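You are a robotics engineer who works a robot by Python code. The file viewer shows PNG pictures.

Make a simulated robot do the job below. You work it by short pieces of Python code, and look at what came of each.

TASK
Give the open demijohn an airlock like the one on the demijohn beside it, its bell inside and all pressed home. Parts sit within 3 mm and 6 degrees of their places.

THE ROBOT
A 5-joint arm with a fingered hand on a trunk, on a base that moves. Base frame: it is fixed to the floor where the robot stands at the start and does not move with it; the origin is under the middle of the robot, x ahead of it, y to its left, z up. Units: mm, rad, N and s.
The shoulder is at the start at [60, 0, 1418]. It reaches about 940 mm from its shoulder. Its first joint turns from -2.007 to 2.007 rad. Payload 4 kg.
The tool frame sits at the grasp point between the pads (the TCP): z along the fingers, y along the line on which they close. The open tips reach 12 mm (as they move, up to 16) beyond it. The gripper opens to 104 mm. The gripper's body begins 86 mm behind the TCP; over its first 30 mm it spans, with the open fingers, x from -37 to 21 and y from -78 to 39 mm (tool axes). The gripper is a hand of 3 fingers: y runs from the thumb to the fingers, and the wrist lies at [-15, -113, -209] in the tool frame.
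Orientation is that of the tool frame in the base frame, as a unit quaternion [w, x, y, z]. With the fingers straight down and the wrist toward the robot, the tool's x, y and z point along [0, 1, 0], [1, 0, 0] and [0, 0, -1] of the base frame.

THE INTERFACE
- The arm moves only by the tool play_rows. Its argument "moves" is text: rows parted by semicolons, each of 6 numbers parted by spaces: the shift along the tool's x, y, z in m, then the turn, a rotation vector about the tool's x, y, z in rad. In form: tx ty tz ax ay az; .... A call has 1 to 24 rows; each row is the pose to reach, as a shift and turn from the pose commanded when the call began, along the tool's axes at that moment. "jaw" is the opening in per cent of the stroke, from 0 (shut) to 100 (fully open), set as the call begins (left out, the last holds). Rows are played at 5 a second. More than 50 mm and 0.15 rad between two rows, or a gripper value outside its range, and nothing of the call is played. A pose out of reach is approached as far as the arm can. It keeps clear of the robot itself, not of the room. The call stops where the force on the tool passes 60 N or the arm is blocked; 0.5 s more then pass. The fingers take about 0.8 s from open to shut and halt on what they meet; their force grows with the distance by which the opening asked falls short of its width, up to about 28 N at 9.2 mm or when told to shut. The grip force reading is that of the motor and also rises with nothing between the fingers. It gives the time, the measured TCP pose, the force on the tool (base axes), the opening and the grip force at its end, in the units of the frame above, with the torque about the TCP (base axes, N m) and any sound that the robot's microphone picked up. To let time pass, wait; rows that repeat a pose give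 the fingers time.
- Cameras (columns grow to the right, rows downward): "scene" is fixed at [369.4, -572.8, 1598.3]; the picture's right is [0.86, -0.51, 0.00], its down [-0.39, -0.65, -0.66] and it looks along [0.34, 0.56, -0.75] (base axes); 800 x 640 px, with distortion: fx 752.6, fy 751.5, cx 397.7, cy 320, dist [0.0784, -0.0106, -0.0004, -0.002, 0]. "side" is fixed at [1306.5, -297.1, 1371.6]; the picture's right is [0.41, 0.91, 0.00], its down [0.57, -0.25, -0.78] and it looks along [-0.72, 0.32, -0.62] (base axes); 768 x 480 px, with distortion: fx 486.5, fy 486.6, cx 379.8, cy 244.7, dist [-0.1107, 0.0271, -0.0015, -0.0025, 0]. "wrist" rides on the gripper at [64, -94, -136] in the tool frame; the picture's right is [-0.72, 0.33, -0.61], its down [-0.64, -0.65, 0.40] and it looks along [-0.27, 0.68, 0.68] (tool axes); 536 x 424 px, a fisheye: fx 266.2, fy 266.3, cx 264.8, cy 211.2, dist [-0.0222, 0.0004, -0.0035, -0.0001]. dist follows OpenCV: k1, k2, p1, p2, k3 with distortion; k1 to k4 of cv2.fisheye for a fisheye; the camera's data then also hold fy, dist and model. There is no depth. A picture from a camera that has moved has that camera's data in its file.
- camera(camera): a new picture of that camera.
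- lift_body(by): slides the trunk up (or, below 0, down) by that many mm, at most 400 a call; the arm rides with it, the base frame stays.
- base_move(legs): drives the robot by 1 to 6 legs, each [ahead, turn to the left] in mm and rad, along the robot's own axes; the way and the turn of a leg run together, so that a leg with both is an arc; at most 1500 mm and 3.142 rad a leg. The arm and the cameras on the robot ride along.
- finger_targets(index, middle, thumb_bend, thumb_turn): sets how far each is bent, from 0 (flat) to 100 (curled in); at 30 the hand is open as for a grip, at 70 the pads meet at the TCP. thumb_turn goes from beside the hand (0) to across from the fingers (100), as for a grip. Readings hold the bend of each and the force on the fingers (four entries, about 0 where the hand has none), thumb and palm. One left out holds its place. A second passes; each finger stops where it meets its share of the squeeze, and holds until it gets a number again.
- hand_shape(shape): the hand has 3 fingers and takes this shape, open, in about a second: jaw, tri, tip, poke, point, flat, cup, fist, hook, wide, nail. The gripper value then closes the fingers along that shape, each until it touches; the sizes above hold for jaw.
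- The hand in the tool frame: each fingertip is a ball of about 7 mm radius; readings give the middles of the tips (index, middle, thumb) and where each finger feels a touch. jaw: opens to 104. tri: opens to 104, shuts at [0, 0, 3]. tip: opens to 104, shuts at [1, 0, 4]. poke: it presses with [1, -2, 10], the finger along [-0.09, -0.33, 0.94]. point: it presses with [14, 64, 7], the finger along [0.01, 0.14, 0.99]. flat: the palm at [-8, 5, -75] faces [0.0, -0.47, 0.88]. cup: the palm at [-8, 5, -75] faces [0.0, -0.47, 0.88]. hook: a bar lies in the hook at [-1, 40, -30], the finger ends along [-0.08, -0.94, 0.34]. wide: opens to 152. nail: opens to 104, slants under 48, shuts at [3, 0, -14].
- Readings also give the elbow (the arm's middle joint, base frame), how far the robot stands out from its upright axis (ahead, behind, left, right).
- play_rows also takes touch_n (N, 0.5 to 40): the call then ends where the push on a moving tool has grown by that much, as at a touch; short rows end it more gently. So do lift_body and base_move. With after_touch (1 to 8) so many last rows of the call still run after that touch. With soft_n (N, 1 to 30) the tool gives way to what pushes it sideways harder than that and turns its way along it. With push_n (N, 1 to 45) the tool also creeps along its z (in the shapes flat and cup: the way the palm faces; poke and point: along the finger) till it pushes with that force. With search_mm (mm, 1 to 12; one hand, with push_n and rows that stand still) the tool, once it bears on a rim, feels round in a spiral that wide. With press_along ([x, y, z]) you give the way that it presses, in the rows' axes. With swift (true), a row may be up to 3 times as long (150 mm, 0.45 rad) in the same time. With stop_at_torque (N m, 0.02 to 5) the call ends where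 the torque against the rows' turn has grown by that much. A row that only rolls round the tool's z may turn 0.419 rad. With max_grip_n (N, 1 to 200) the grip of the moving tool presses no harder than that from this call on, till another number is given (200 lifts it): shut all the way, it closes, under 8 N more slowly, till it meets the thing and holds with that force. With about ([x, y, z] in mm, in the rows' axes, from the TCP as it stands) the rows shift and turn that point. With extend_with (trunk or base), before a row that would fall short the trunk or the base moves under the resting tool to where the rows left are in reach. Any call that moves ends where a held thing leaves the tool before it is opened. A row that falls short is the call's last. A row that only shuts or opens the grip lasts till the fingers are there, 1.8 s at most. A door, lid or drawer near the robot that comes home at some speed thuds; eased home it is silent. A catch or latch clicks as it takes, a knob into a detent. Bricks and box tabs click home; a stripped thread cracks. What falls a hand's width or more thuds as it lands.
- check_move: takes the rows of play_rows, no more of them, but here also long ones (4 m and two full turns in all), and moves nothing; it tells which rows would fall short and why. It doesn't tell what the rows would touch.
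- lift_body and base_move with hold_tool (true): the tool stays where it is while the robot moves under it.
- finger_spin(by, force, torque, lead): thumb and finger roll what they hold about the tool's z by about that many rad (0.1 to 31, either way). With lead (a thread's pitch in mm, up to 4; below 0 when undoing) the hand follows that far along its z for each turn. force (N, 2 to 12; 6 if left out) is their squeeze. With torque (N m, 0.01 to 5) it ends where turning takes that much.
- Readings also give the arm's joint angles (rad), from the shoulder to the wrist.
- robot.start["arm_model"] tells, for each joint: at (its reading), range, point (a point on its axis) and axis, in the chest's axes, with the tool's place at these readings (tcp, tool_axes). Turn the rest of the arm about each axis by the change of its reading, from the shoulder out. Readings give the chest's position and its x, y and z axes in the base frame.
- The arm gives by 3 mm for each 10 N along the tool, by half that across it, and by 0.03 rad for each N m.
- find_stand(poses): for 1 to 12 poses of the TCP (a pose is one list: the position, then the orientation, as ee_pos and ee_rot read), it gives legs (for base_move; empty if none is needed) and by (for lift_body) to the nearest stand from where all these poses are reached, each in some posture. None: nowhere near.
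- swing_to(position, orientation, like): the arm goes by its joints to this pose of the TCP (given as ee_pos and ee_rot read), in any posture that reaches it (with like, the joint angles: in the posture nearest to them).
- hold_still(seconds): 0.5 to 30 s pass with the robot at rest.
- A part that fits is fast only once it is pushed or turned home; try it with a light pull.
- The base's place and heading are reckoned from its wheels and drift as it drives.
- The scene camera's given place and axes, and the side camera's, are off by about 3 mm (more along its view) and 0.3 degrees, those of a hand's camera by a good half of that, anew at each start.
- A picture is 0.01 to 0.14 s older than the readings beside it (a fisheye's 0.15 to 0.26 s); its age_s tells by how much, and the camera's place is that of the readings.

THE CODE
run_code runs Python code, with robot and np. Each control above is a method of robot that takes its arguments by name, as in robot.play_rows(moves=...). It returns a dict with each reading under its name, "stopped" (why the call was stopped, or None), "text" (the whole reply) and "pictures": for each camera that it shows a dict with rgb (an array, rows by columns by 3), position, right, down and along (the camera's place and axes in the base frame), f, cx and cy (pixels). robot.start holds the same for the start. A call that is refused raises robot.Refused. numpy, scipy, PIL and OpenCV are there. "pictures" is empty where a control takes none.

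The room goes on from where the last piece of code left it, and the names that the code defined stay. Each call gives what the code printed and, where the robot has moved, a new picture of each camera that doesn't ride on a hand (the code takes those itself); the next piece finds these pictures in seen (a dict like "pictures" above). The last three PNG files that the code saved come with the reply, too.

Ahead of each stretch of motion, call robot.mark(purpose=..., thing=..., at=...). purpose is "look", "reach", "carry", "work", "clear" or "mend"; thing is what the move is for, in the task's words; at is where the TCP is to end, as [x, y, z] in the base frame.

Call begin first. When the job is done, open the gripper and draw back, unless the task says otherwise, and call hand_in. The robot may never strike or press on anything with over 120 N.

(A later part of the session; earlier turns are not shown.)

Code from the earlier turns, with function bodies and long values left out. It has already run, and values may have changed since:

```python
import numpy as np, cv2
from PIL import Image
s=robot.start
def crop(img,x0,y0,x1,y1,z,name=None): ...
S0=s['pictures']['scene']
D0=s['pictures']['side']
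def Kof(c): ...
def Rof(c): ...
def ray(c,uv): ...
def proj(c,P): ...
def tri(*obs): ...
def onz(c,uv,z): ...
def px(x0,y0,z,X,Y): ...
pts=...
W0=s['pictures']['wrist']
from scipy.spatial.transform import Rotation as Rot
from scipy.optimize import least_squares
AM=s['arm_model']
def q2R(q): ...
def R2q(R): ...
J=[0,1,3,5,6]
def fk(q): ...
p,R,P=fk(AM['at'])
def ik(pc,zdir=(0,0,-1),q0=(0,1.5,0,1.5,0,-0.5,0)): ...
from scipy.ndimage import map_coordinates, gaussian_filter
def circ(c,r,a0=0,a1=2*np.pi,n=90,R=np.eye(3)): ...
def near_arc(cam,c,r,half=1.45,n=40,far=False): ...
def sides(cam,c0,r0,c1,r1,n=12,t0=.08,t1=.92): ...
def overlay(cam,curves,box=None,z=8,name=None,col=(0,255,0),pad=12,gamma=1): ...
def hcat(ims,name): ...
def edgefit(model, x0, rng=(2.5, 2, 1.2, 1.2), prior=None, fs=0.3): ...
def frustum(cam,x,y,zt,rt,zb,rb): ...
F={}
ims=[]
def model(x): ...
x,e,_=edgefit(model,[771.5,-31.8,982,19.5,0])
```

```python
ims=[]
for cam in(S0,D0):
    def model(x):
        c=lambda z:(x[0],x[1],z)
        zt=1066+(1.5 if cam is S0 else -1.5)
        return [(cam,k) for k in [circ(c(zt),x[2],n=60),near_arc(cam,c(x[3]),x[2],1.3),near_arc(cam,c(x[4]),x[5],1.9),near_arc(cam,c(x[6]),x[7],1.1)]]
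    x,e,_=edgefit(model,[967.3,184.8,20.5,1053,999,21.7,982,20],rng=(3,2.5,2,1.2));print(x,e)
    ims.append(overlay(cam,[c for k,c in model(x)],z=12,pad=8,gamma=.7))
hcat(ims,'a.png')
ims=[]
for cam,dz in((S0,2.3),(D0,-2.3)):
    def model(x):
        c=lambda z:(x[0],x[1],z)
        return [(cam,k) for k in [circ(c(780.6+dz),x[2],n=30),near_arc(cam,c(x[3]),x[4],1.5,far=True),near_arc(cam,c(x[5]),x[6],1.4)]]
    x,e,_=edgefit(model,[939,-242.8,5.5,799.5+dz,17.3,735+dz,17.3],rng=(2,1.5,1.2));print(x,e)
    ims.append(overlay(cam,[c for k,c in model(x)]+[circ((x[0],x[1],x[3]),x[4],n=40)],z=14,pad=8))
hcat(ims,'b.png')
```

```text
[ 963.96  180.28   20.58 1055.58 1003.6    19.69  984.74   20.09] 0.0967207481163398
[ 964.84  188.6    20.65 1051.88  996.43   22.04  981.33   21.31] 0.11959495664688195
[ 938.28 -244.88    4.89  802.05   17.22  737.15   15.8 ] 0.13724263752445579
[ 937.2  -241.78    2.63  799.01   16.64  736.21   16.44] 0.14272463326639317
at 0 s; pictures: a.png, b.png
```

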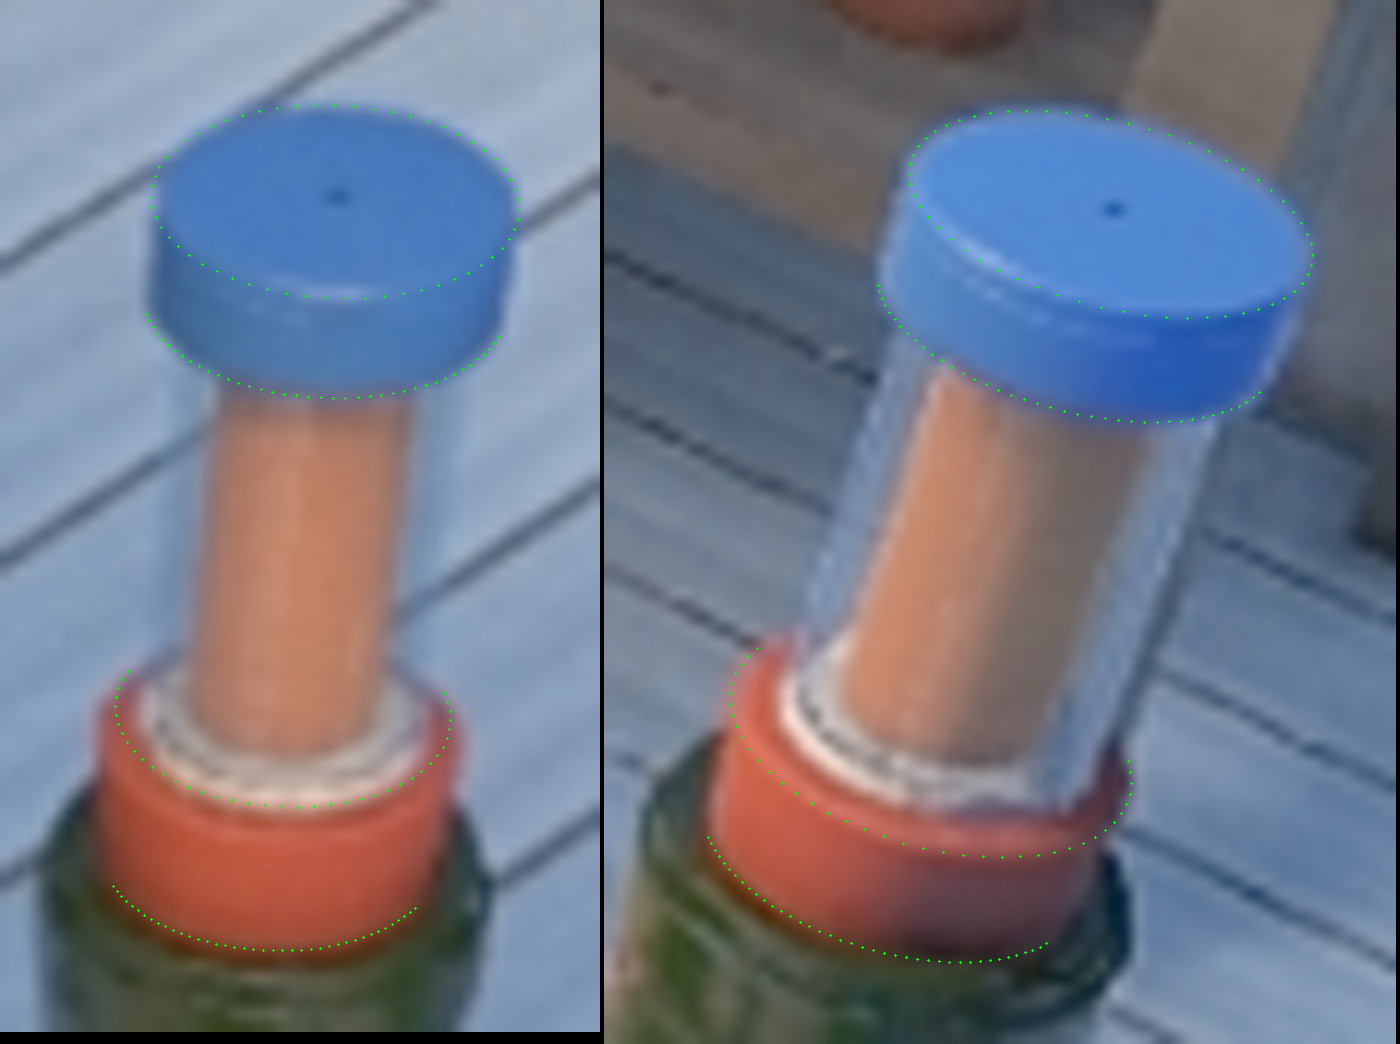

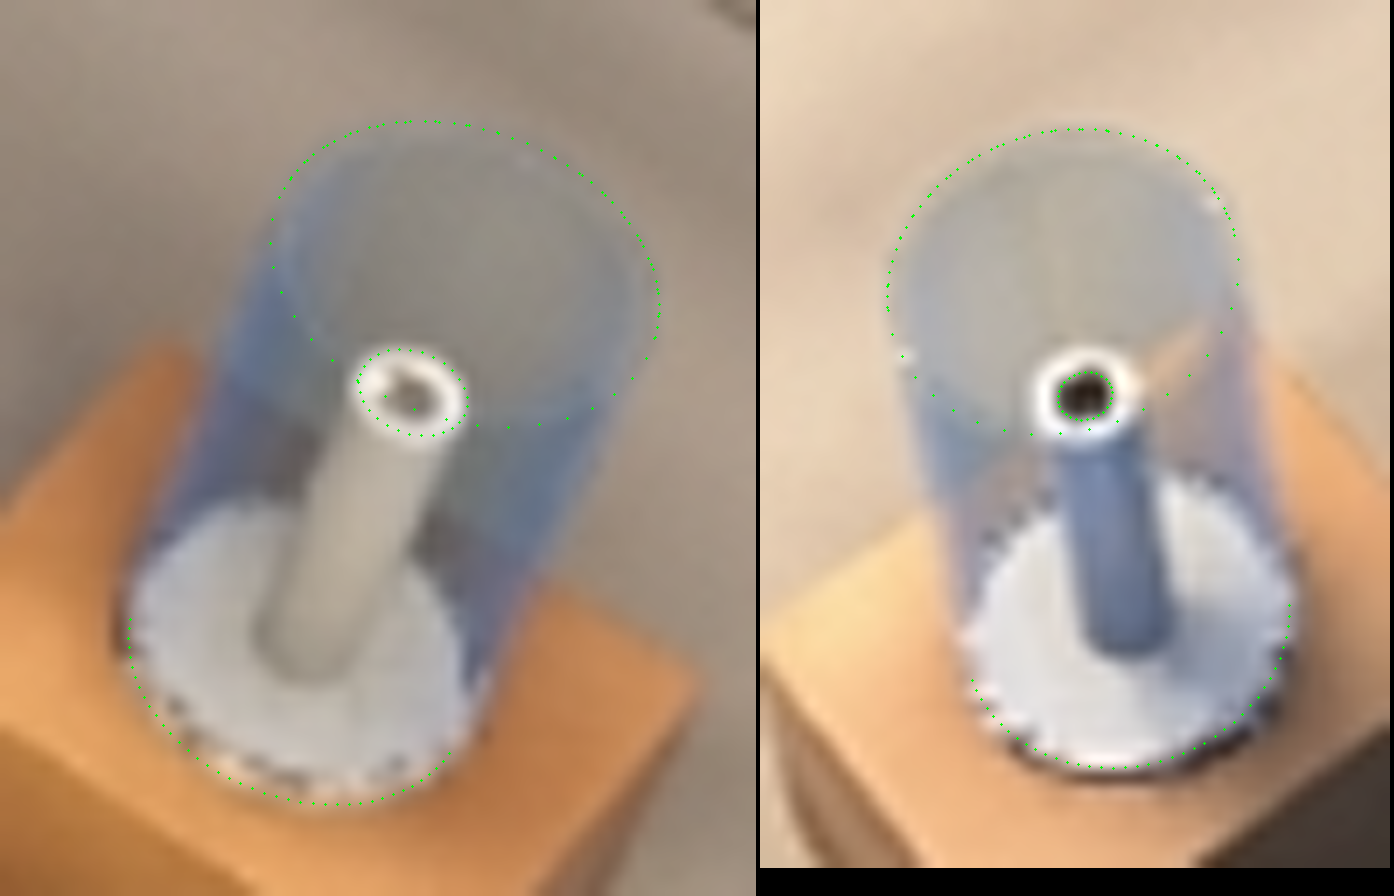

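```python
prof=[(695,85),(715,104),(745,118),(780,124),(815,123),(845,113),(875,95),(900,73),(920,52),(940,31),(952,25),(982,27)]
ims=[]
for cam,dz in((S0,1.3),(D0,-1.3)):
    ims.append(overlay(cam,[circ((771.8,-31.5,z+dz),r,n=120) for z,r in prof],z=4,pad=20))
hcat(ims,'a.png')
overlay(W0,[circ((771.8,-31.5,z),r,n=120) for z,r in prof],z=6,pad=20,name='b.png')
print(onz(S0,px(250,225,7,238,855),728))
```

```text
[585.39 120.63 728.  ]
at 0 s; pictures: a.png, b.png
```

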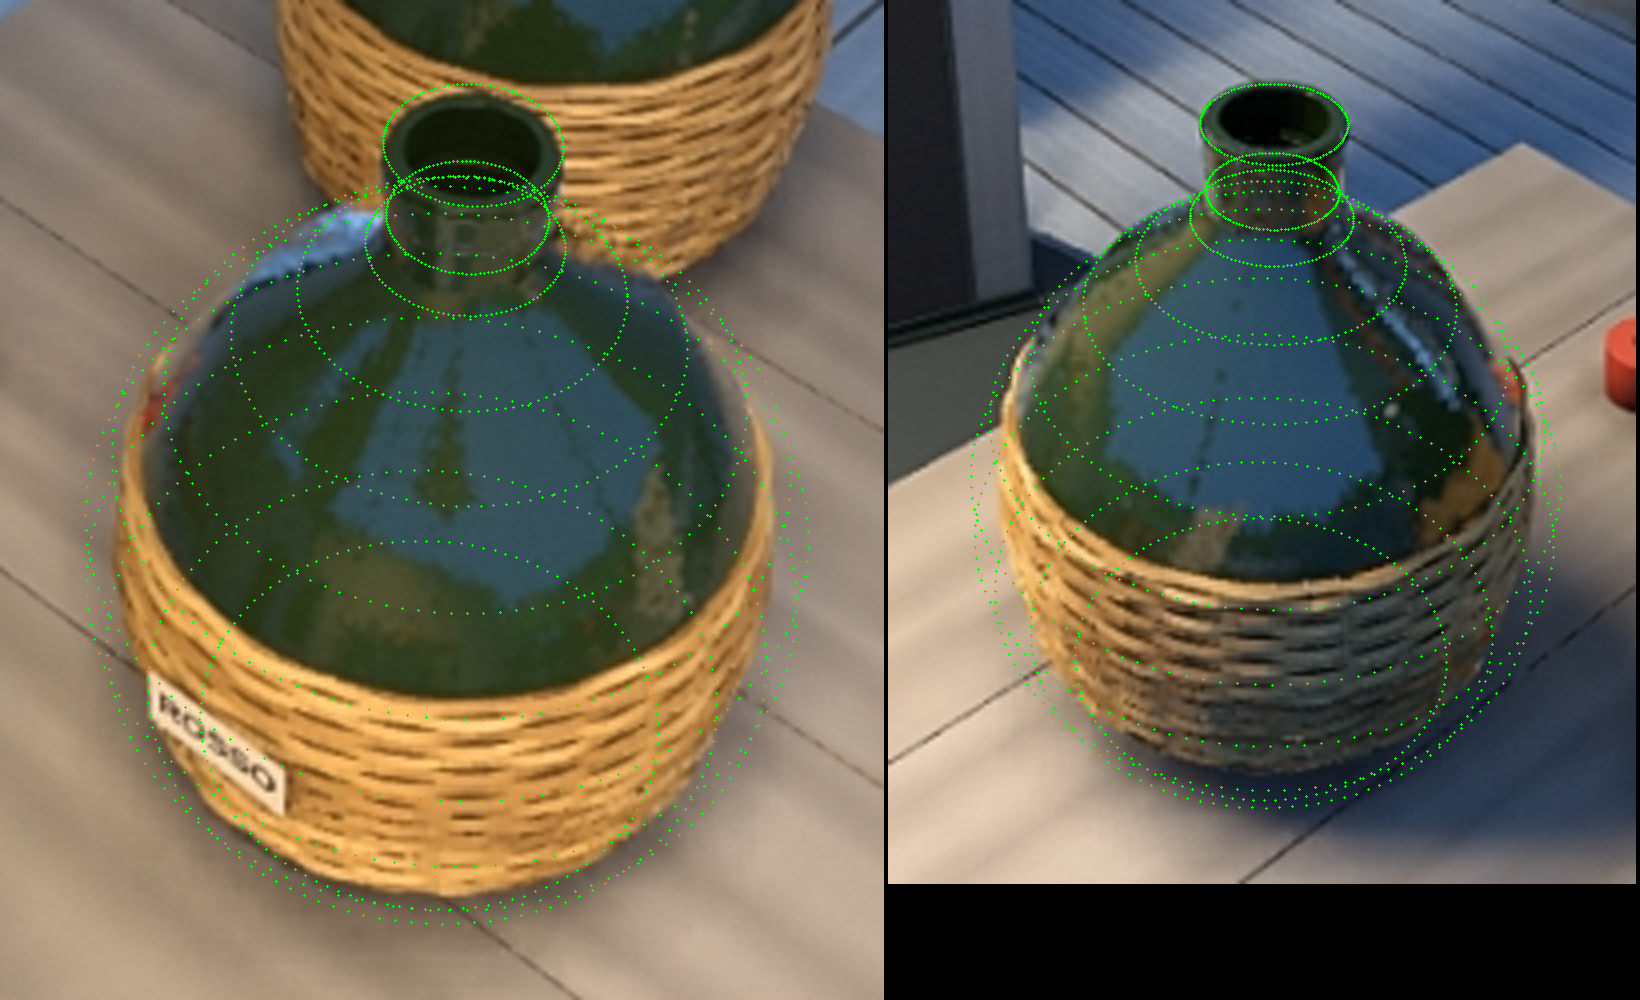

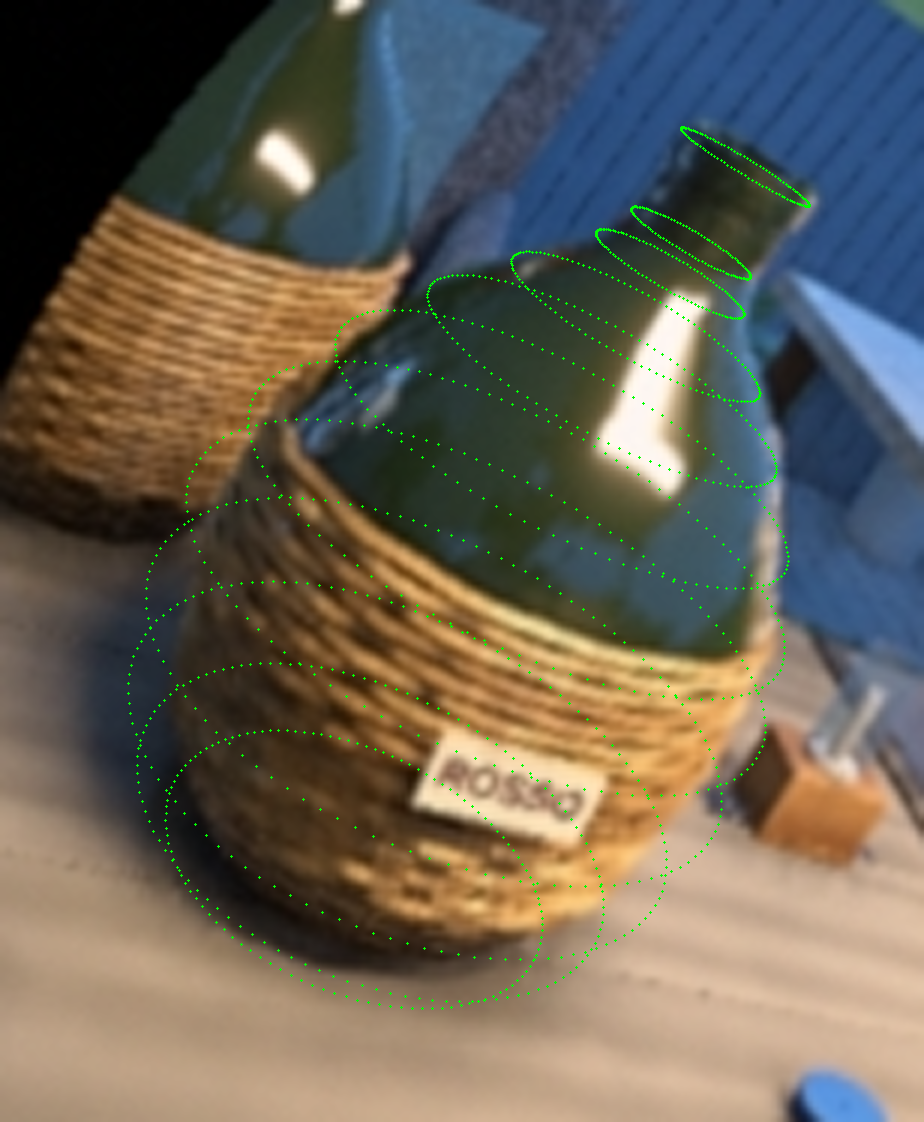

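```python
WT=np.array([-15.13,-113.47,-209.18]);AX=np.array([0,0.6018,0.7987]);AX/=np.linalg.norm(AX)
RD=np.array([[0,1,0],[1,0,0],[0,0,-1.]]).T
LOG=[];st={'r':s,'cmd':None}
def show(r,tag=''):
    R=q2R(r['ee_rot'])
    print(tag,'t',r['time'],'pos',r['ee_pos'],'z',np.round(R[:,2],3).tolist(),'F',r['ft_force'],'M',r['moment'],'open',r['opening'],'grip',r['finger_force'],'stopped',r['stopped'])
def upd(r,cmd=None):
    st['r']=r;LOG.append(r)
    st['cmd']=cmd if cmd is not None else (np.array(r['ee_pos'],float),q2R(r['ee_rot']))
def shoulder(r=None):
    r=r or st['r'];return np.array(r['chest position'])+60*np.array(r['chest axes'][0])
def orient(p,pitch=0,roll=0):
    R0=Rot.from_rotvec([0,-pitch,0]).as_matrix()@RD@Rot.from_rotvec(AX*roll).as_matrix()
    d=np.array(p)-shoulder();az=np.arctan2(d[1],d[0])+np.arcsin((R0@WT)[1]/np.hypot(d[0],d[1]))
    return Rot.from_rotvec([0,0,az]).as_matrix()@R0
def pitchroll(p,R):
    return least_squares(lambda x:Rot.from_matrix(orient(p,*x).T@R).as_rotvec(),[0,0]).x
def rows_of(poses,base=None):
    p0,R0=base or st['cmd']
    return '; '.join(' '.join('%.5f'%v for v in np.r_[R0.T@(np.array(p)-p0)/1000,Rot.from_matrix(R0.T@R).as_rotvec()]) for p,R in poses)
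def play(poses,tag='',**kw):
    r=robot.play_rows(moves=rows_of(poses),**kw)
    keep=r['stopped'] is None and not any(k in kw for k in('push_n','soft_n','after_touch'))
    upd(r,(np.array(poses[-1][0],float),poses[-1][1]) if keep else None);show(r,tag);return r
def bez(ctrl,n,ease=True):
    ctrl=np.array(ctrl,float);t=np.linspace(0,1,400)[:,None];P=[c+0*t for c in ctrl]
    while len(P)>1:P=[a*(1-t)+b*t for a,b in zip(P,P[1:])]
    P=P[0];L=np.r_[0,np.cumsum(np.linalg.norm(np.diff(P,axis=0),axis=1))]
    u=np.arange(1,n+1)/n
    if ease:u=.35*u+.65*(3*u**2-2*u**3)
    return np.c_[[np.interp(u*L[-1],L,P[:,k]) for k in range(3)]].T,u,L[-1]
def path(ctrl,n=None,pr1=(0,0),v=42,pr0=None):
    p0,R0=st['cmd'];pr0=pitchroll(p0,R0) if pr0 is None else np.array(pr0)
    L=bez([p0]+list(ctrl),4)[2];n=n or max(2,int(np.ceil(L*1.33/v)))
    P,u,L=bez([p0]+list(ctrl),n)
    return [(p,orient(p,*(pr0+(np.array(pr1)-pr0)*k))) for p,k in zip(P,u)]
HAND=[((0,60,0),14),((0,-58,0),10),((0,55,-40),22),((0,-55,-40),16),((0,20,-90),32),((0,-40,-90),32),((-10,-50,-130),42),((-15,-113,-209),60),((64,-94,-136),24),((0,0,15),23)]
OBST=[((771.8,-31.5),[(z,r-10 if z<900 else r) for z,r in prof]+[(1000,22)]),((966,184),[(z,r-10 if z<900 else r) for z,r in prof]+[(1000,22),(1067,21)])]
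def clearance(poses,obst=None):
    m=(1e9,)
    for i,(p,R) in enumerate(poses):
        for c,rad in HAND:
            w=p+R@np.array(c,float)
            for (cx,cy),pf in (obst or OBST):
                zz=np.linspace(pf[0][0],pf[-1][0],80);rr=np.interp(zz,*np.array(pf).T)
                d=np.hypot(np.maximum(np.hypot(w[0]-cx,w[1]-cy)-rr,0),zz-w[2]).min()-rad
                if d<m[0]:m=(round(float(d),1),i,c)
    return m
robot.mark(purpose='reach',thing='bored red bung',at=[694,227,722])
r=robot.base_move(legs=[[210,0]]);upd(r);print(r['text'])
ps=path([(560,90,960),(690,225,950)])
print(len(ps),clearance(ps),pitchroll(*st['cmd']))
print(robot.check_move(moves=rows_of(ps))['text'])
```

```text
time: 1.5
ee_pos: [530.0, -135.2, 954.9]
ee_rot: [0.203, 0.856, 0.456, 0.135]
ft_force: [1.0, -0.2, -0.8]
moment: [-0.03, 0.04, 0.0]
opening: 103.7
finger_force: 0.0
shape: jaw
bend: [30.0, 30.0, 30.0, 97.0]
finger forces: [0.1, 0.0, 0.0, 0.1, 0.0, 0.0]
fingertips: [[6.2, 58.6, 2.8], [-11.2, 59.5, 4.5], [0.2, -58.6, 2.0]]
joint angles: [0.564, 1.684, 0.0, 2.328, 0.0, -2.009, 0.052]
elbow: [557.9, -174.7, 1343.5]
trunk travel left (down, up): [-931.0, 59.0]
robot x, y, heading: [217.1, 1.2, 0.007]
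stands out: [429.0, 286.0, 326.0, 326.0]
chest position: [219.4, 0.6, 1417.7]
chest axes: [[1.0, 0.005, -0.0027], [-0.005, 1.0, 0.0], [0.0027, 0.0, 1.0]]
13 (98.5, 5, (0, 60, 0)) [0.49 0.05]
every row is in reach
fingertips at the last pose, as now bent (base frame): [[736.0, 255.0, 949.0], [745.0, 241.0, 948.0], [635.0, 197.0, 949.0]]
at 2 s; pictures: scene, side
```

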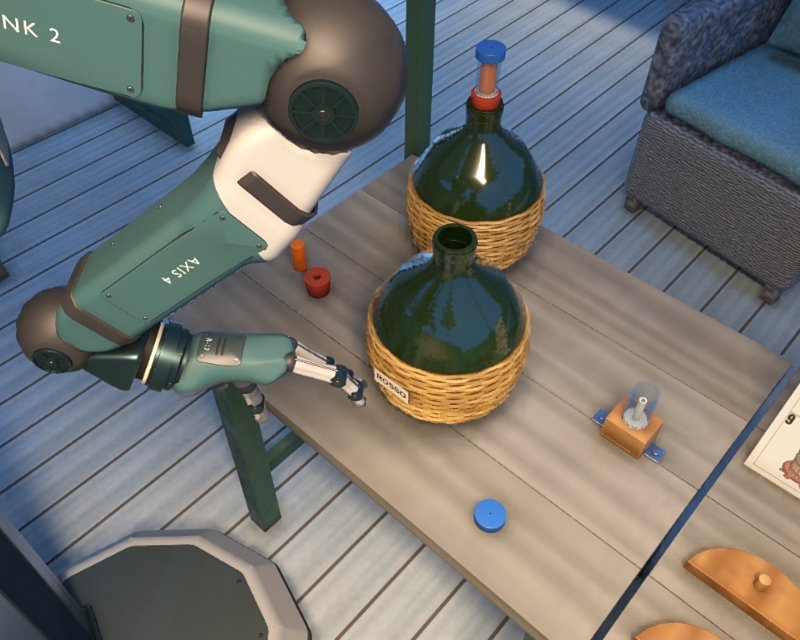

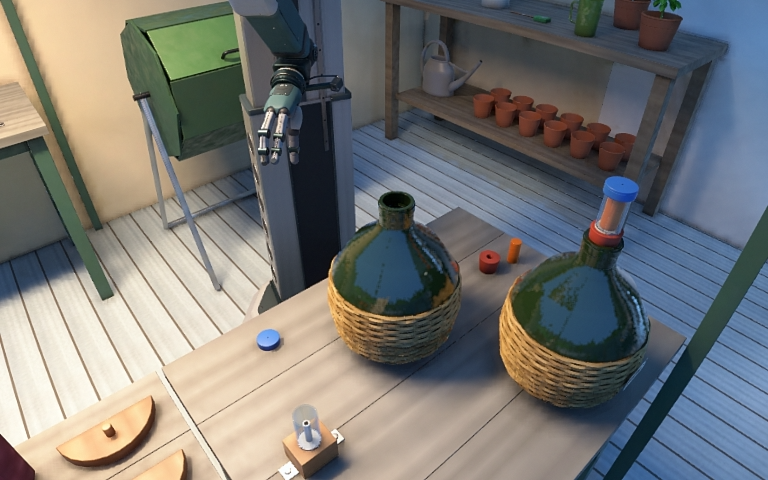

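```python
SN={}
def snap(name):
    d={'r':st['r']}
    for c in('wrist','scene','side'):
        r=robot.camera(camera=c);d[c]=r['pictures'][c]
    d['rr']=r;SN[name]=d;return d
def tips(r):
    return np.array(r['ee_pos'])+np.array(r['fingertips'])@q2R(r['ee_rot']).T
d=snap('stand');print(d['rr'].keys())
r=play(ps,'over bung',jaw=72);print(r['text'])
d=snap('overbung')
crop(SN['stand']['wrist']['rgb'],0,0,536,424,2,'a.png')
overlay(d['wrist'],[circ((693.8,227.3,728),21.7),circ((692.2,293,747.3),11),circ((585.4,120.6,728),21.7),circ((771.8,-31.5,982),20),tips(r)],box=(0,0,536,424),z=2,name='b.png');
```

```text
dict_keys(['stopped', 'text', 'taken', 'pictures'])
over bung t 4.7 pos [688.8, 225.9, 952.4] z [0.001, 0.002, -1.0] F [0.5, 0.5, -0.1] M [0.02, 0.02, -0.02] open 73.2 grip 0.0 stopped None
time: 4.7
ee_pos: [688.8, 225.9, 952.4]
ee_rot: [0.0, 0.525, 0.851, 0.001]
ft_force: [0.5, 0.5, -0.1]
moment: [0.02, 0.02, -0.02]
opening: 73.2
finger_force: 0.0
shape: jaw
bend: [41.0, 41.0, 42.0, 99.0]
finger forces: [0.0, 0.0, 0.0, 0.1, 0.0, 0.1]
fingertips: [[6.2, 43.9, 4.1], [-10.8, 44.9, 4.7], [0.0, -45.0, 2.6]]
joint angles: [-0.461, 1.168, 0.0, 1.998, 0.0, -0.674, 0.0]
elbow: [570.4, 145.7, 1519.3]
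joints allow a turn about the tool's z of: [0.0, 0.0]
trunk travel left (down, up): [-931.0, 59.0]
robot x, y, heading: [216.7, 1.2, 0.007]
stands out: [547.0, 286.0, 326.0, 326.0]
chest position: [216.4, -0.1, 1419.1]
chest axes: [[1.0, 0.005, 0.0], [-0.005, 1.0, -0.0001], [0.0, 0.0001, 1.0]]
at 5 s; pictures: scene, side, a.png, b.png
```

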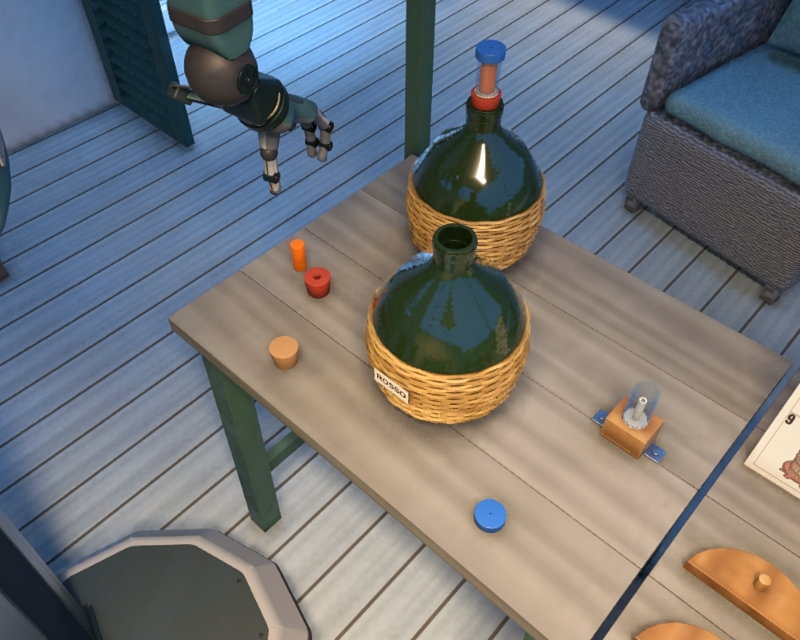

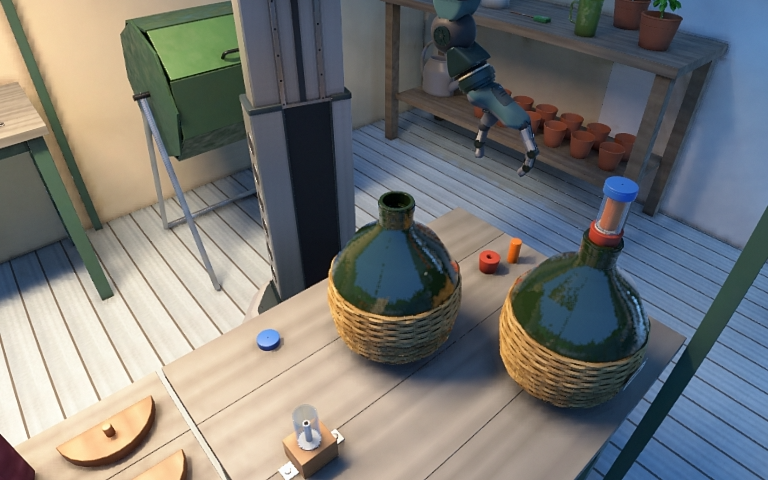

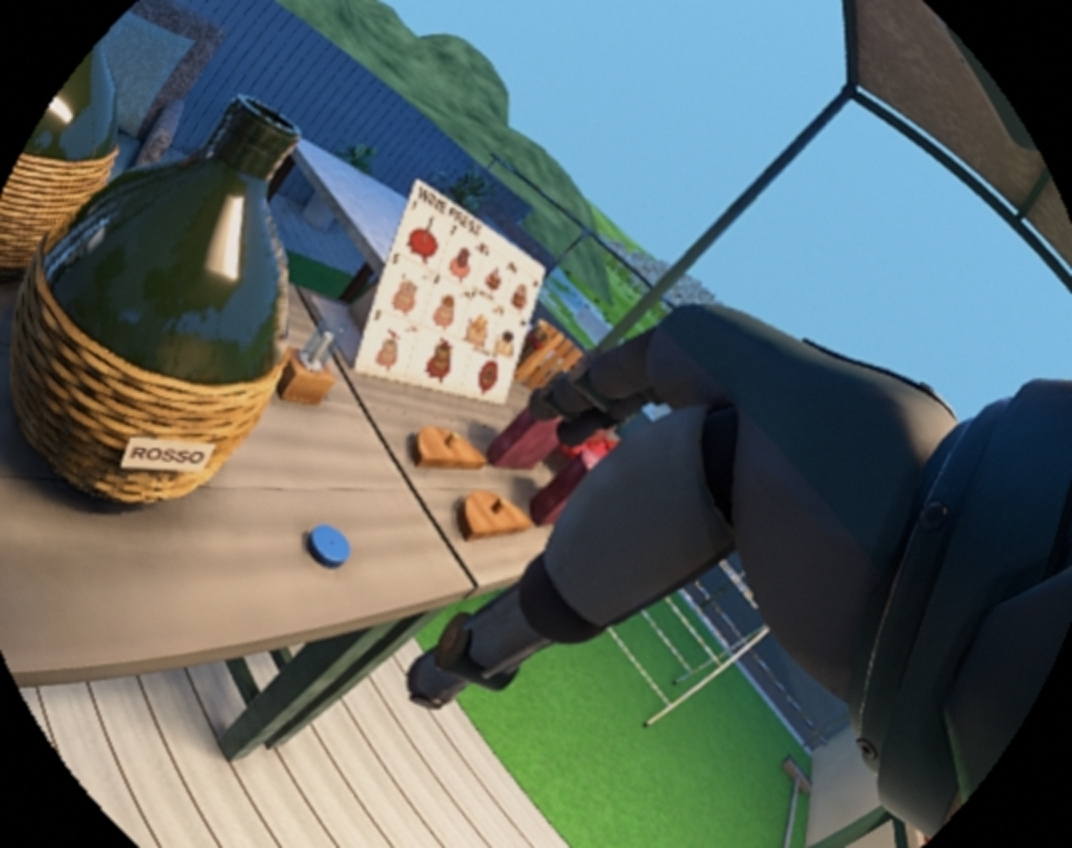

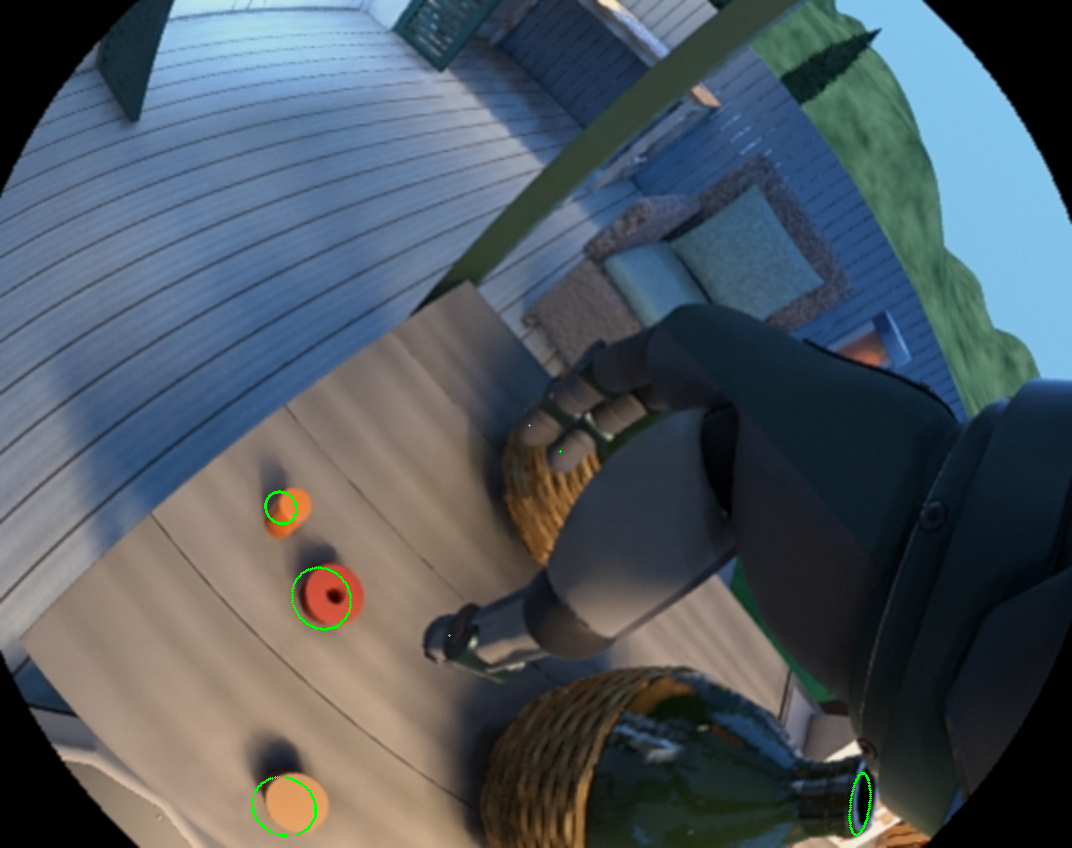

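```python
r=robot.lift_body(by=-150);upd(r);show(r);print(r['chest position'],r['robot x, y, heading'],r['joint angles'])
d=snap('overbung2')
overlay(d['wrist'],[circ((693.8,227.3,728),21.7),circ((692.2,293,747.3),11),circ((585.4,120.6,728),21.7),tips(r)],box=(0,0,536,424),z=2,name='a.png');
hcat([overlay(d[c],[tips(r)],z=7,pad=40,gamma=.7) for c in('scene','side')],'b.png')
hcat([overlay(SN['overbung'][c],[tips(SN['overbung']['r'])],z=7,pad=30,gamma=.7) for c in('scene','side')],'c.png')
```

```text
t 7.0 pos [688.4, 224.7, 802.7] z [0.004, 0.002, -1.0] F [-0.3, 0.1, 0.0] M [0.0, 0.0, -0.02] open 73.2 grip 0.1 stopped None
[215.9, -0.3, 1267.9] [216.7, 1.2, 0.007] [-0.463, 1.166, 0.0, 2.0, 0.0, -0.674, 0.002]
at 7 s; pictures: scene, side, a.png, b.png, c.png
```

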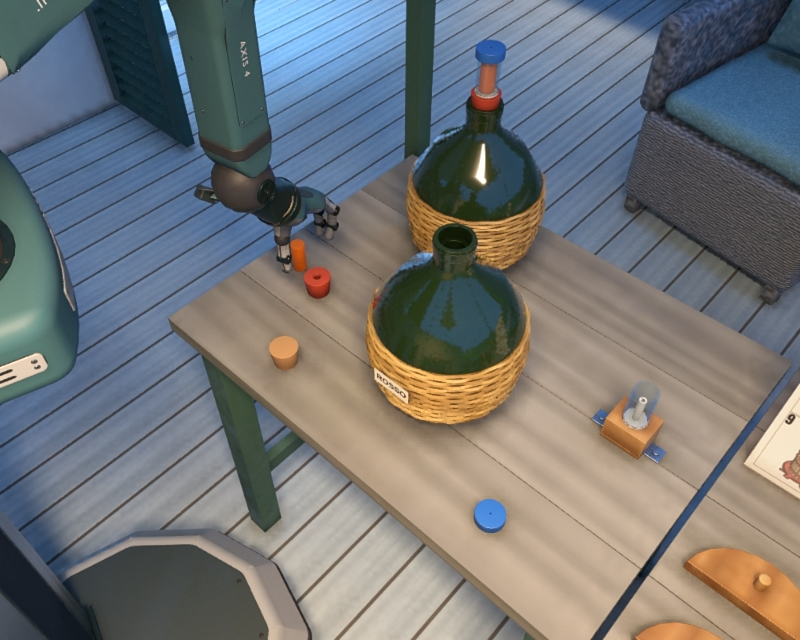

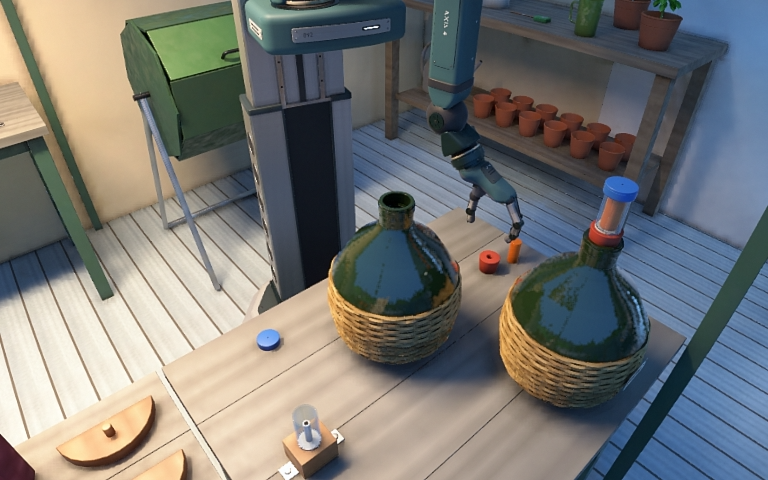

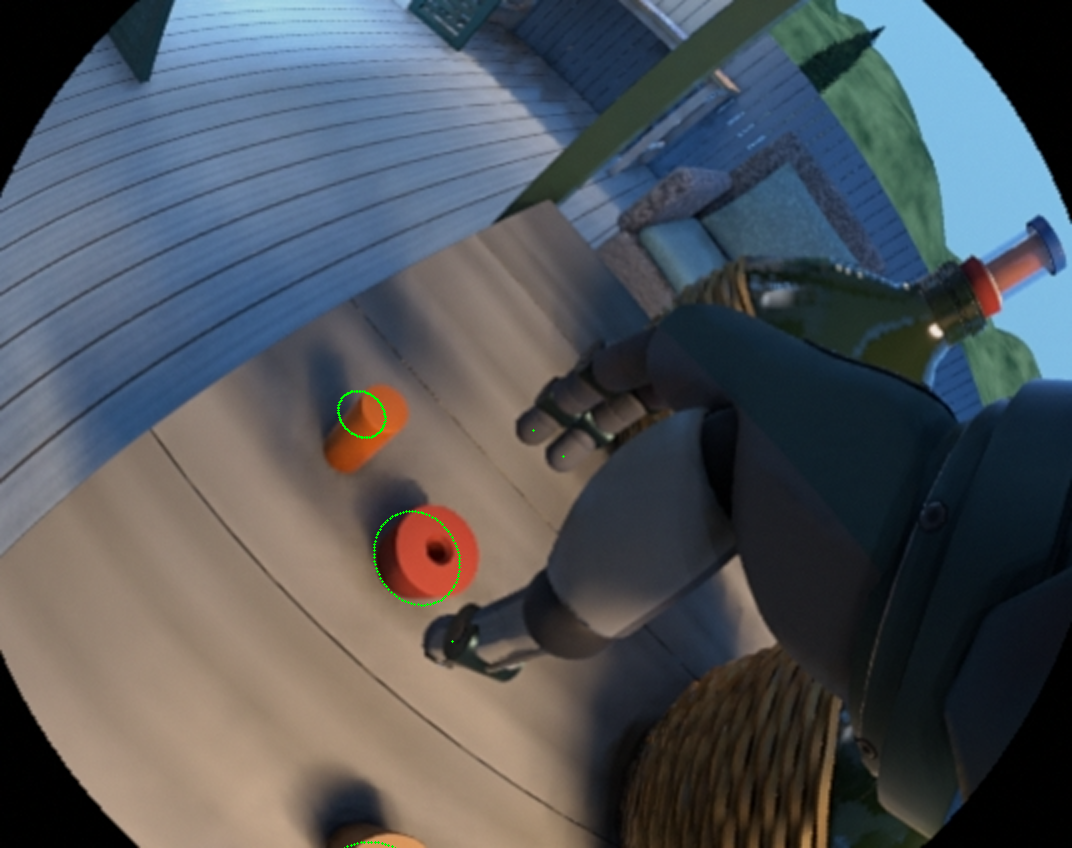

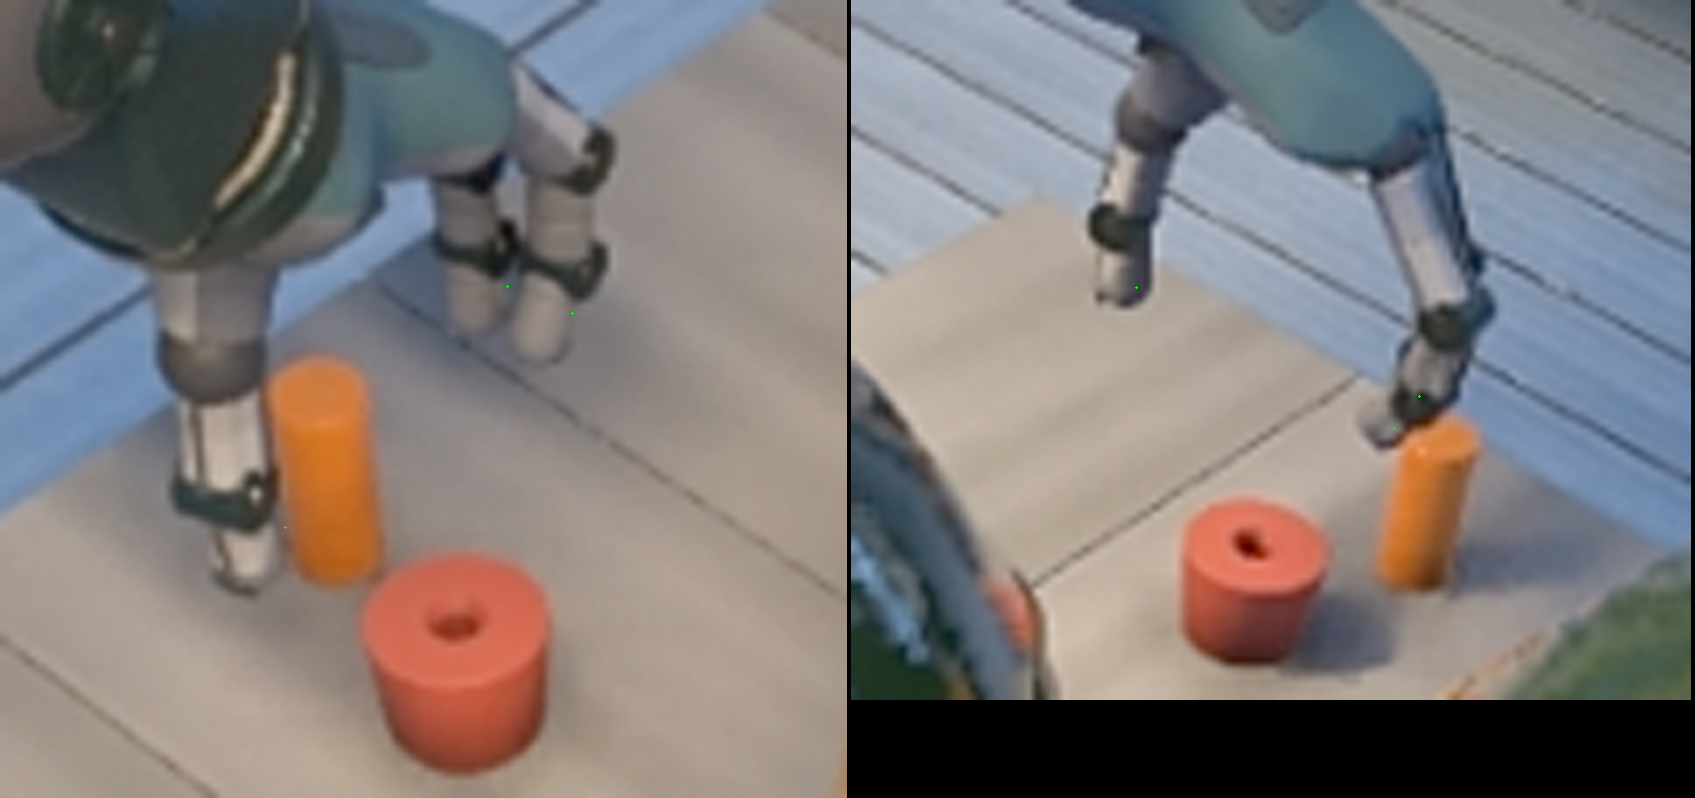

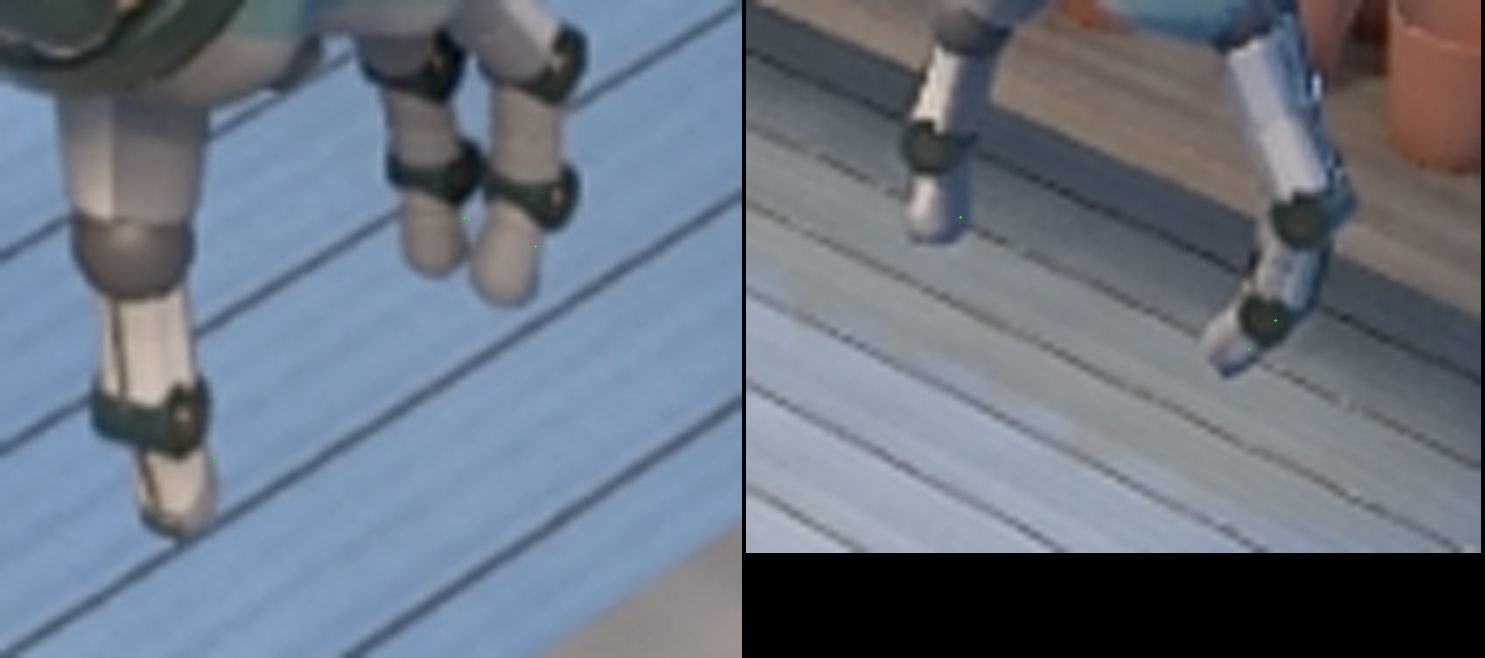

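```python
for n in SN:
    r=SN[n]['r'];c=SN[n]['wrist'];R=q2R(r['ee_rot'])
    print(n,R.T@(c['position']-r['ee_pos']),np.round(Rof(c)@R,4).tolist(),SN[n]['rr']['taken'])
R=q2R(s['ee_rot']);print(R.T@(W0['position']-s['ee_pos']),np.round(Rof(W0)@R,4).tolist())
def fitcirc(cam,uv,z,rad,rng=(2.5,1.5,1.2),free_r=True):
    P=onz(cam,uv,z)
    x,e,_=edgefit(lambda x:[(cam,circ((x[0],x[1],z),x[2] if free_r else rad,n=60))],[P[0],P[1],rad],rng=rng)
    return proj(cam,[x[0],x[1],z]),x,e
ims=[];OB=[]
w1=SN['overbung']['wrist'];w2=SN['overbung2']['wrist'];w0=SN['stand']['wrist']
for cn,cam,n,uv,z,rad in [('overbung',w1,'bung',(167,297.5),728,21.7),('overbung',w1,'bell',(147.5,252.5),747,11),('overbung',w1,'cork',(148.5,401),728,21.7),
   ('overbung2',w2,'bung',(218.5,275.5),728,21.7),('overbung2',w2,'bell',(191.5,204),747,11),('stand',w0,'cap',(165,271),707,20.4),
   ('scene',S0,'bung',pts['bung'][0],728,21.7),('scene',S0,'bell',pts['bell'][0],747,11),('scene',S0,'cork',px(250,225,7,238,855),728,21.7),
   ('side',D0,'bung',pts['bung'][1],728,21.7),('side',D0,'bell',pts['bell'][1],747,11)]:
    u,x,e=fitcirc(cam,uv,z,rad);print(cn,n,u,x,round(e,2));OB.append((cn,n,u,.25))
    ims.append(overlay(cam,[circ((x[0],x[1],z),x[2],n=40),np.array([[x[0],x[1],z]])],z=5,pad=5))
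hcat(ims,'a.png')
hcat([crop(w0['rgb'],100,35,190,215,6),crop(w0['rgb'],140,250,260,320,6)],'b.png')
hcat([crop(w1['rgb'],0,300,40,340,8),crop(w1['rgb'],215,120,255,160,8),crop(w2['rgb'],255,80,295,120,8),crop(w2['rgb'],460,95,536,175,8)],'c.png')
```

```text
stand [  62.09  -93.38 -135.83] [[-0.7199, 0.3252, -0.6131], [-0.6395, -0.6542, 0.4038], [-0.2698, 0.6828, 0.679]] 
overbung [  62.1   -96.22 -136.  ] [[-0.7179, 0.3266, -0.6148], [-0.6418, -0.6526, 0.4028], [-0.2697, 0.6838, 0.6781]] 
overbung2 [  63.49  -95.   -136.3 ] [[-0.7199, 0.3282, -0.6115], [-0.6406, -0.6533, 0.4035], [-0.2671, 0.6822, 0.6806]] 
[  61.76  -94.05 -135.53] [[-0.7191, 0.3252, -0.6142], [-0.6401, -0.654, 0.4031], [-0.2706, 0.683, 0.6784]]
overbung bung [167.08 296.69] [704.13 225.19  21.72] 0.1
overbung bell [147.24 251.77] [702.88 291.1   11.55] 0.1
overbung cork [148.19 401.14] [594.63 117.99  21.64] 0.19
overbung2 bung [218.97 274.74] [705.24 225.31  21.85] 0.1
overbung2 bell [192.13 203.84] [704.43 291.8   11.56] 0.11
stand cap [165.15 271.03] [ 728.23 -250.08   20.32] 0.11
scene bung [316.71 276.18] [693.75 226.82  21.62] 0.09
scene bell [296.72 243.75] [692.2  292.64  11.54] 0.1
scene cork [283.14 346.75] [584.82 120.9   21.5 ] 0.1
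side bung [489.43 256.48] [693.2  228.06  21.59] 0.12
side bell [515.85 240.8 ] [691.11 293.73  11.53] 0.15
at 7 s; pictures: a.png, b.png, c.png
```

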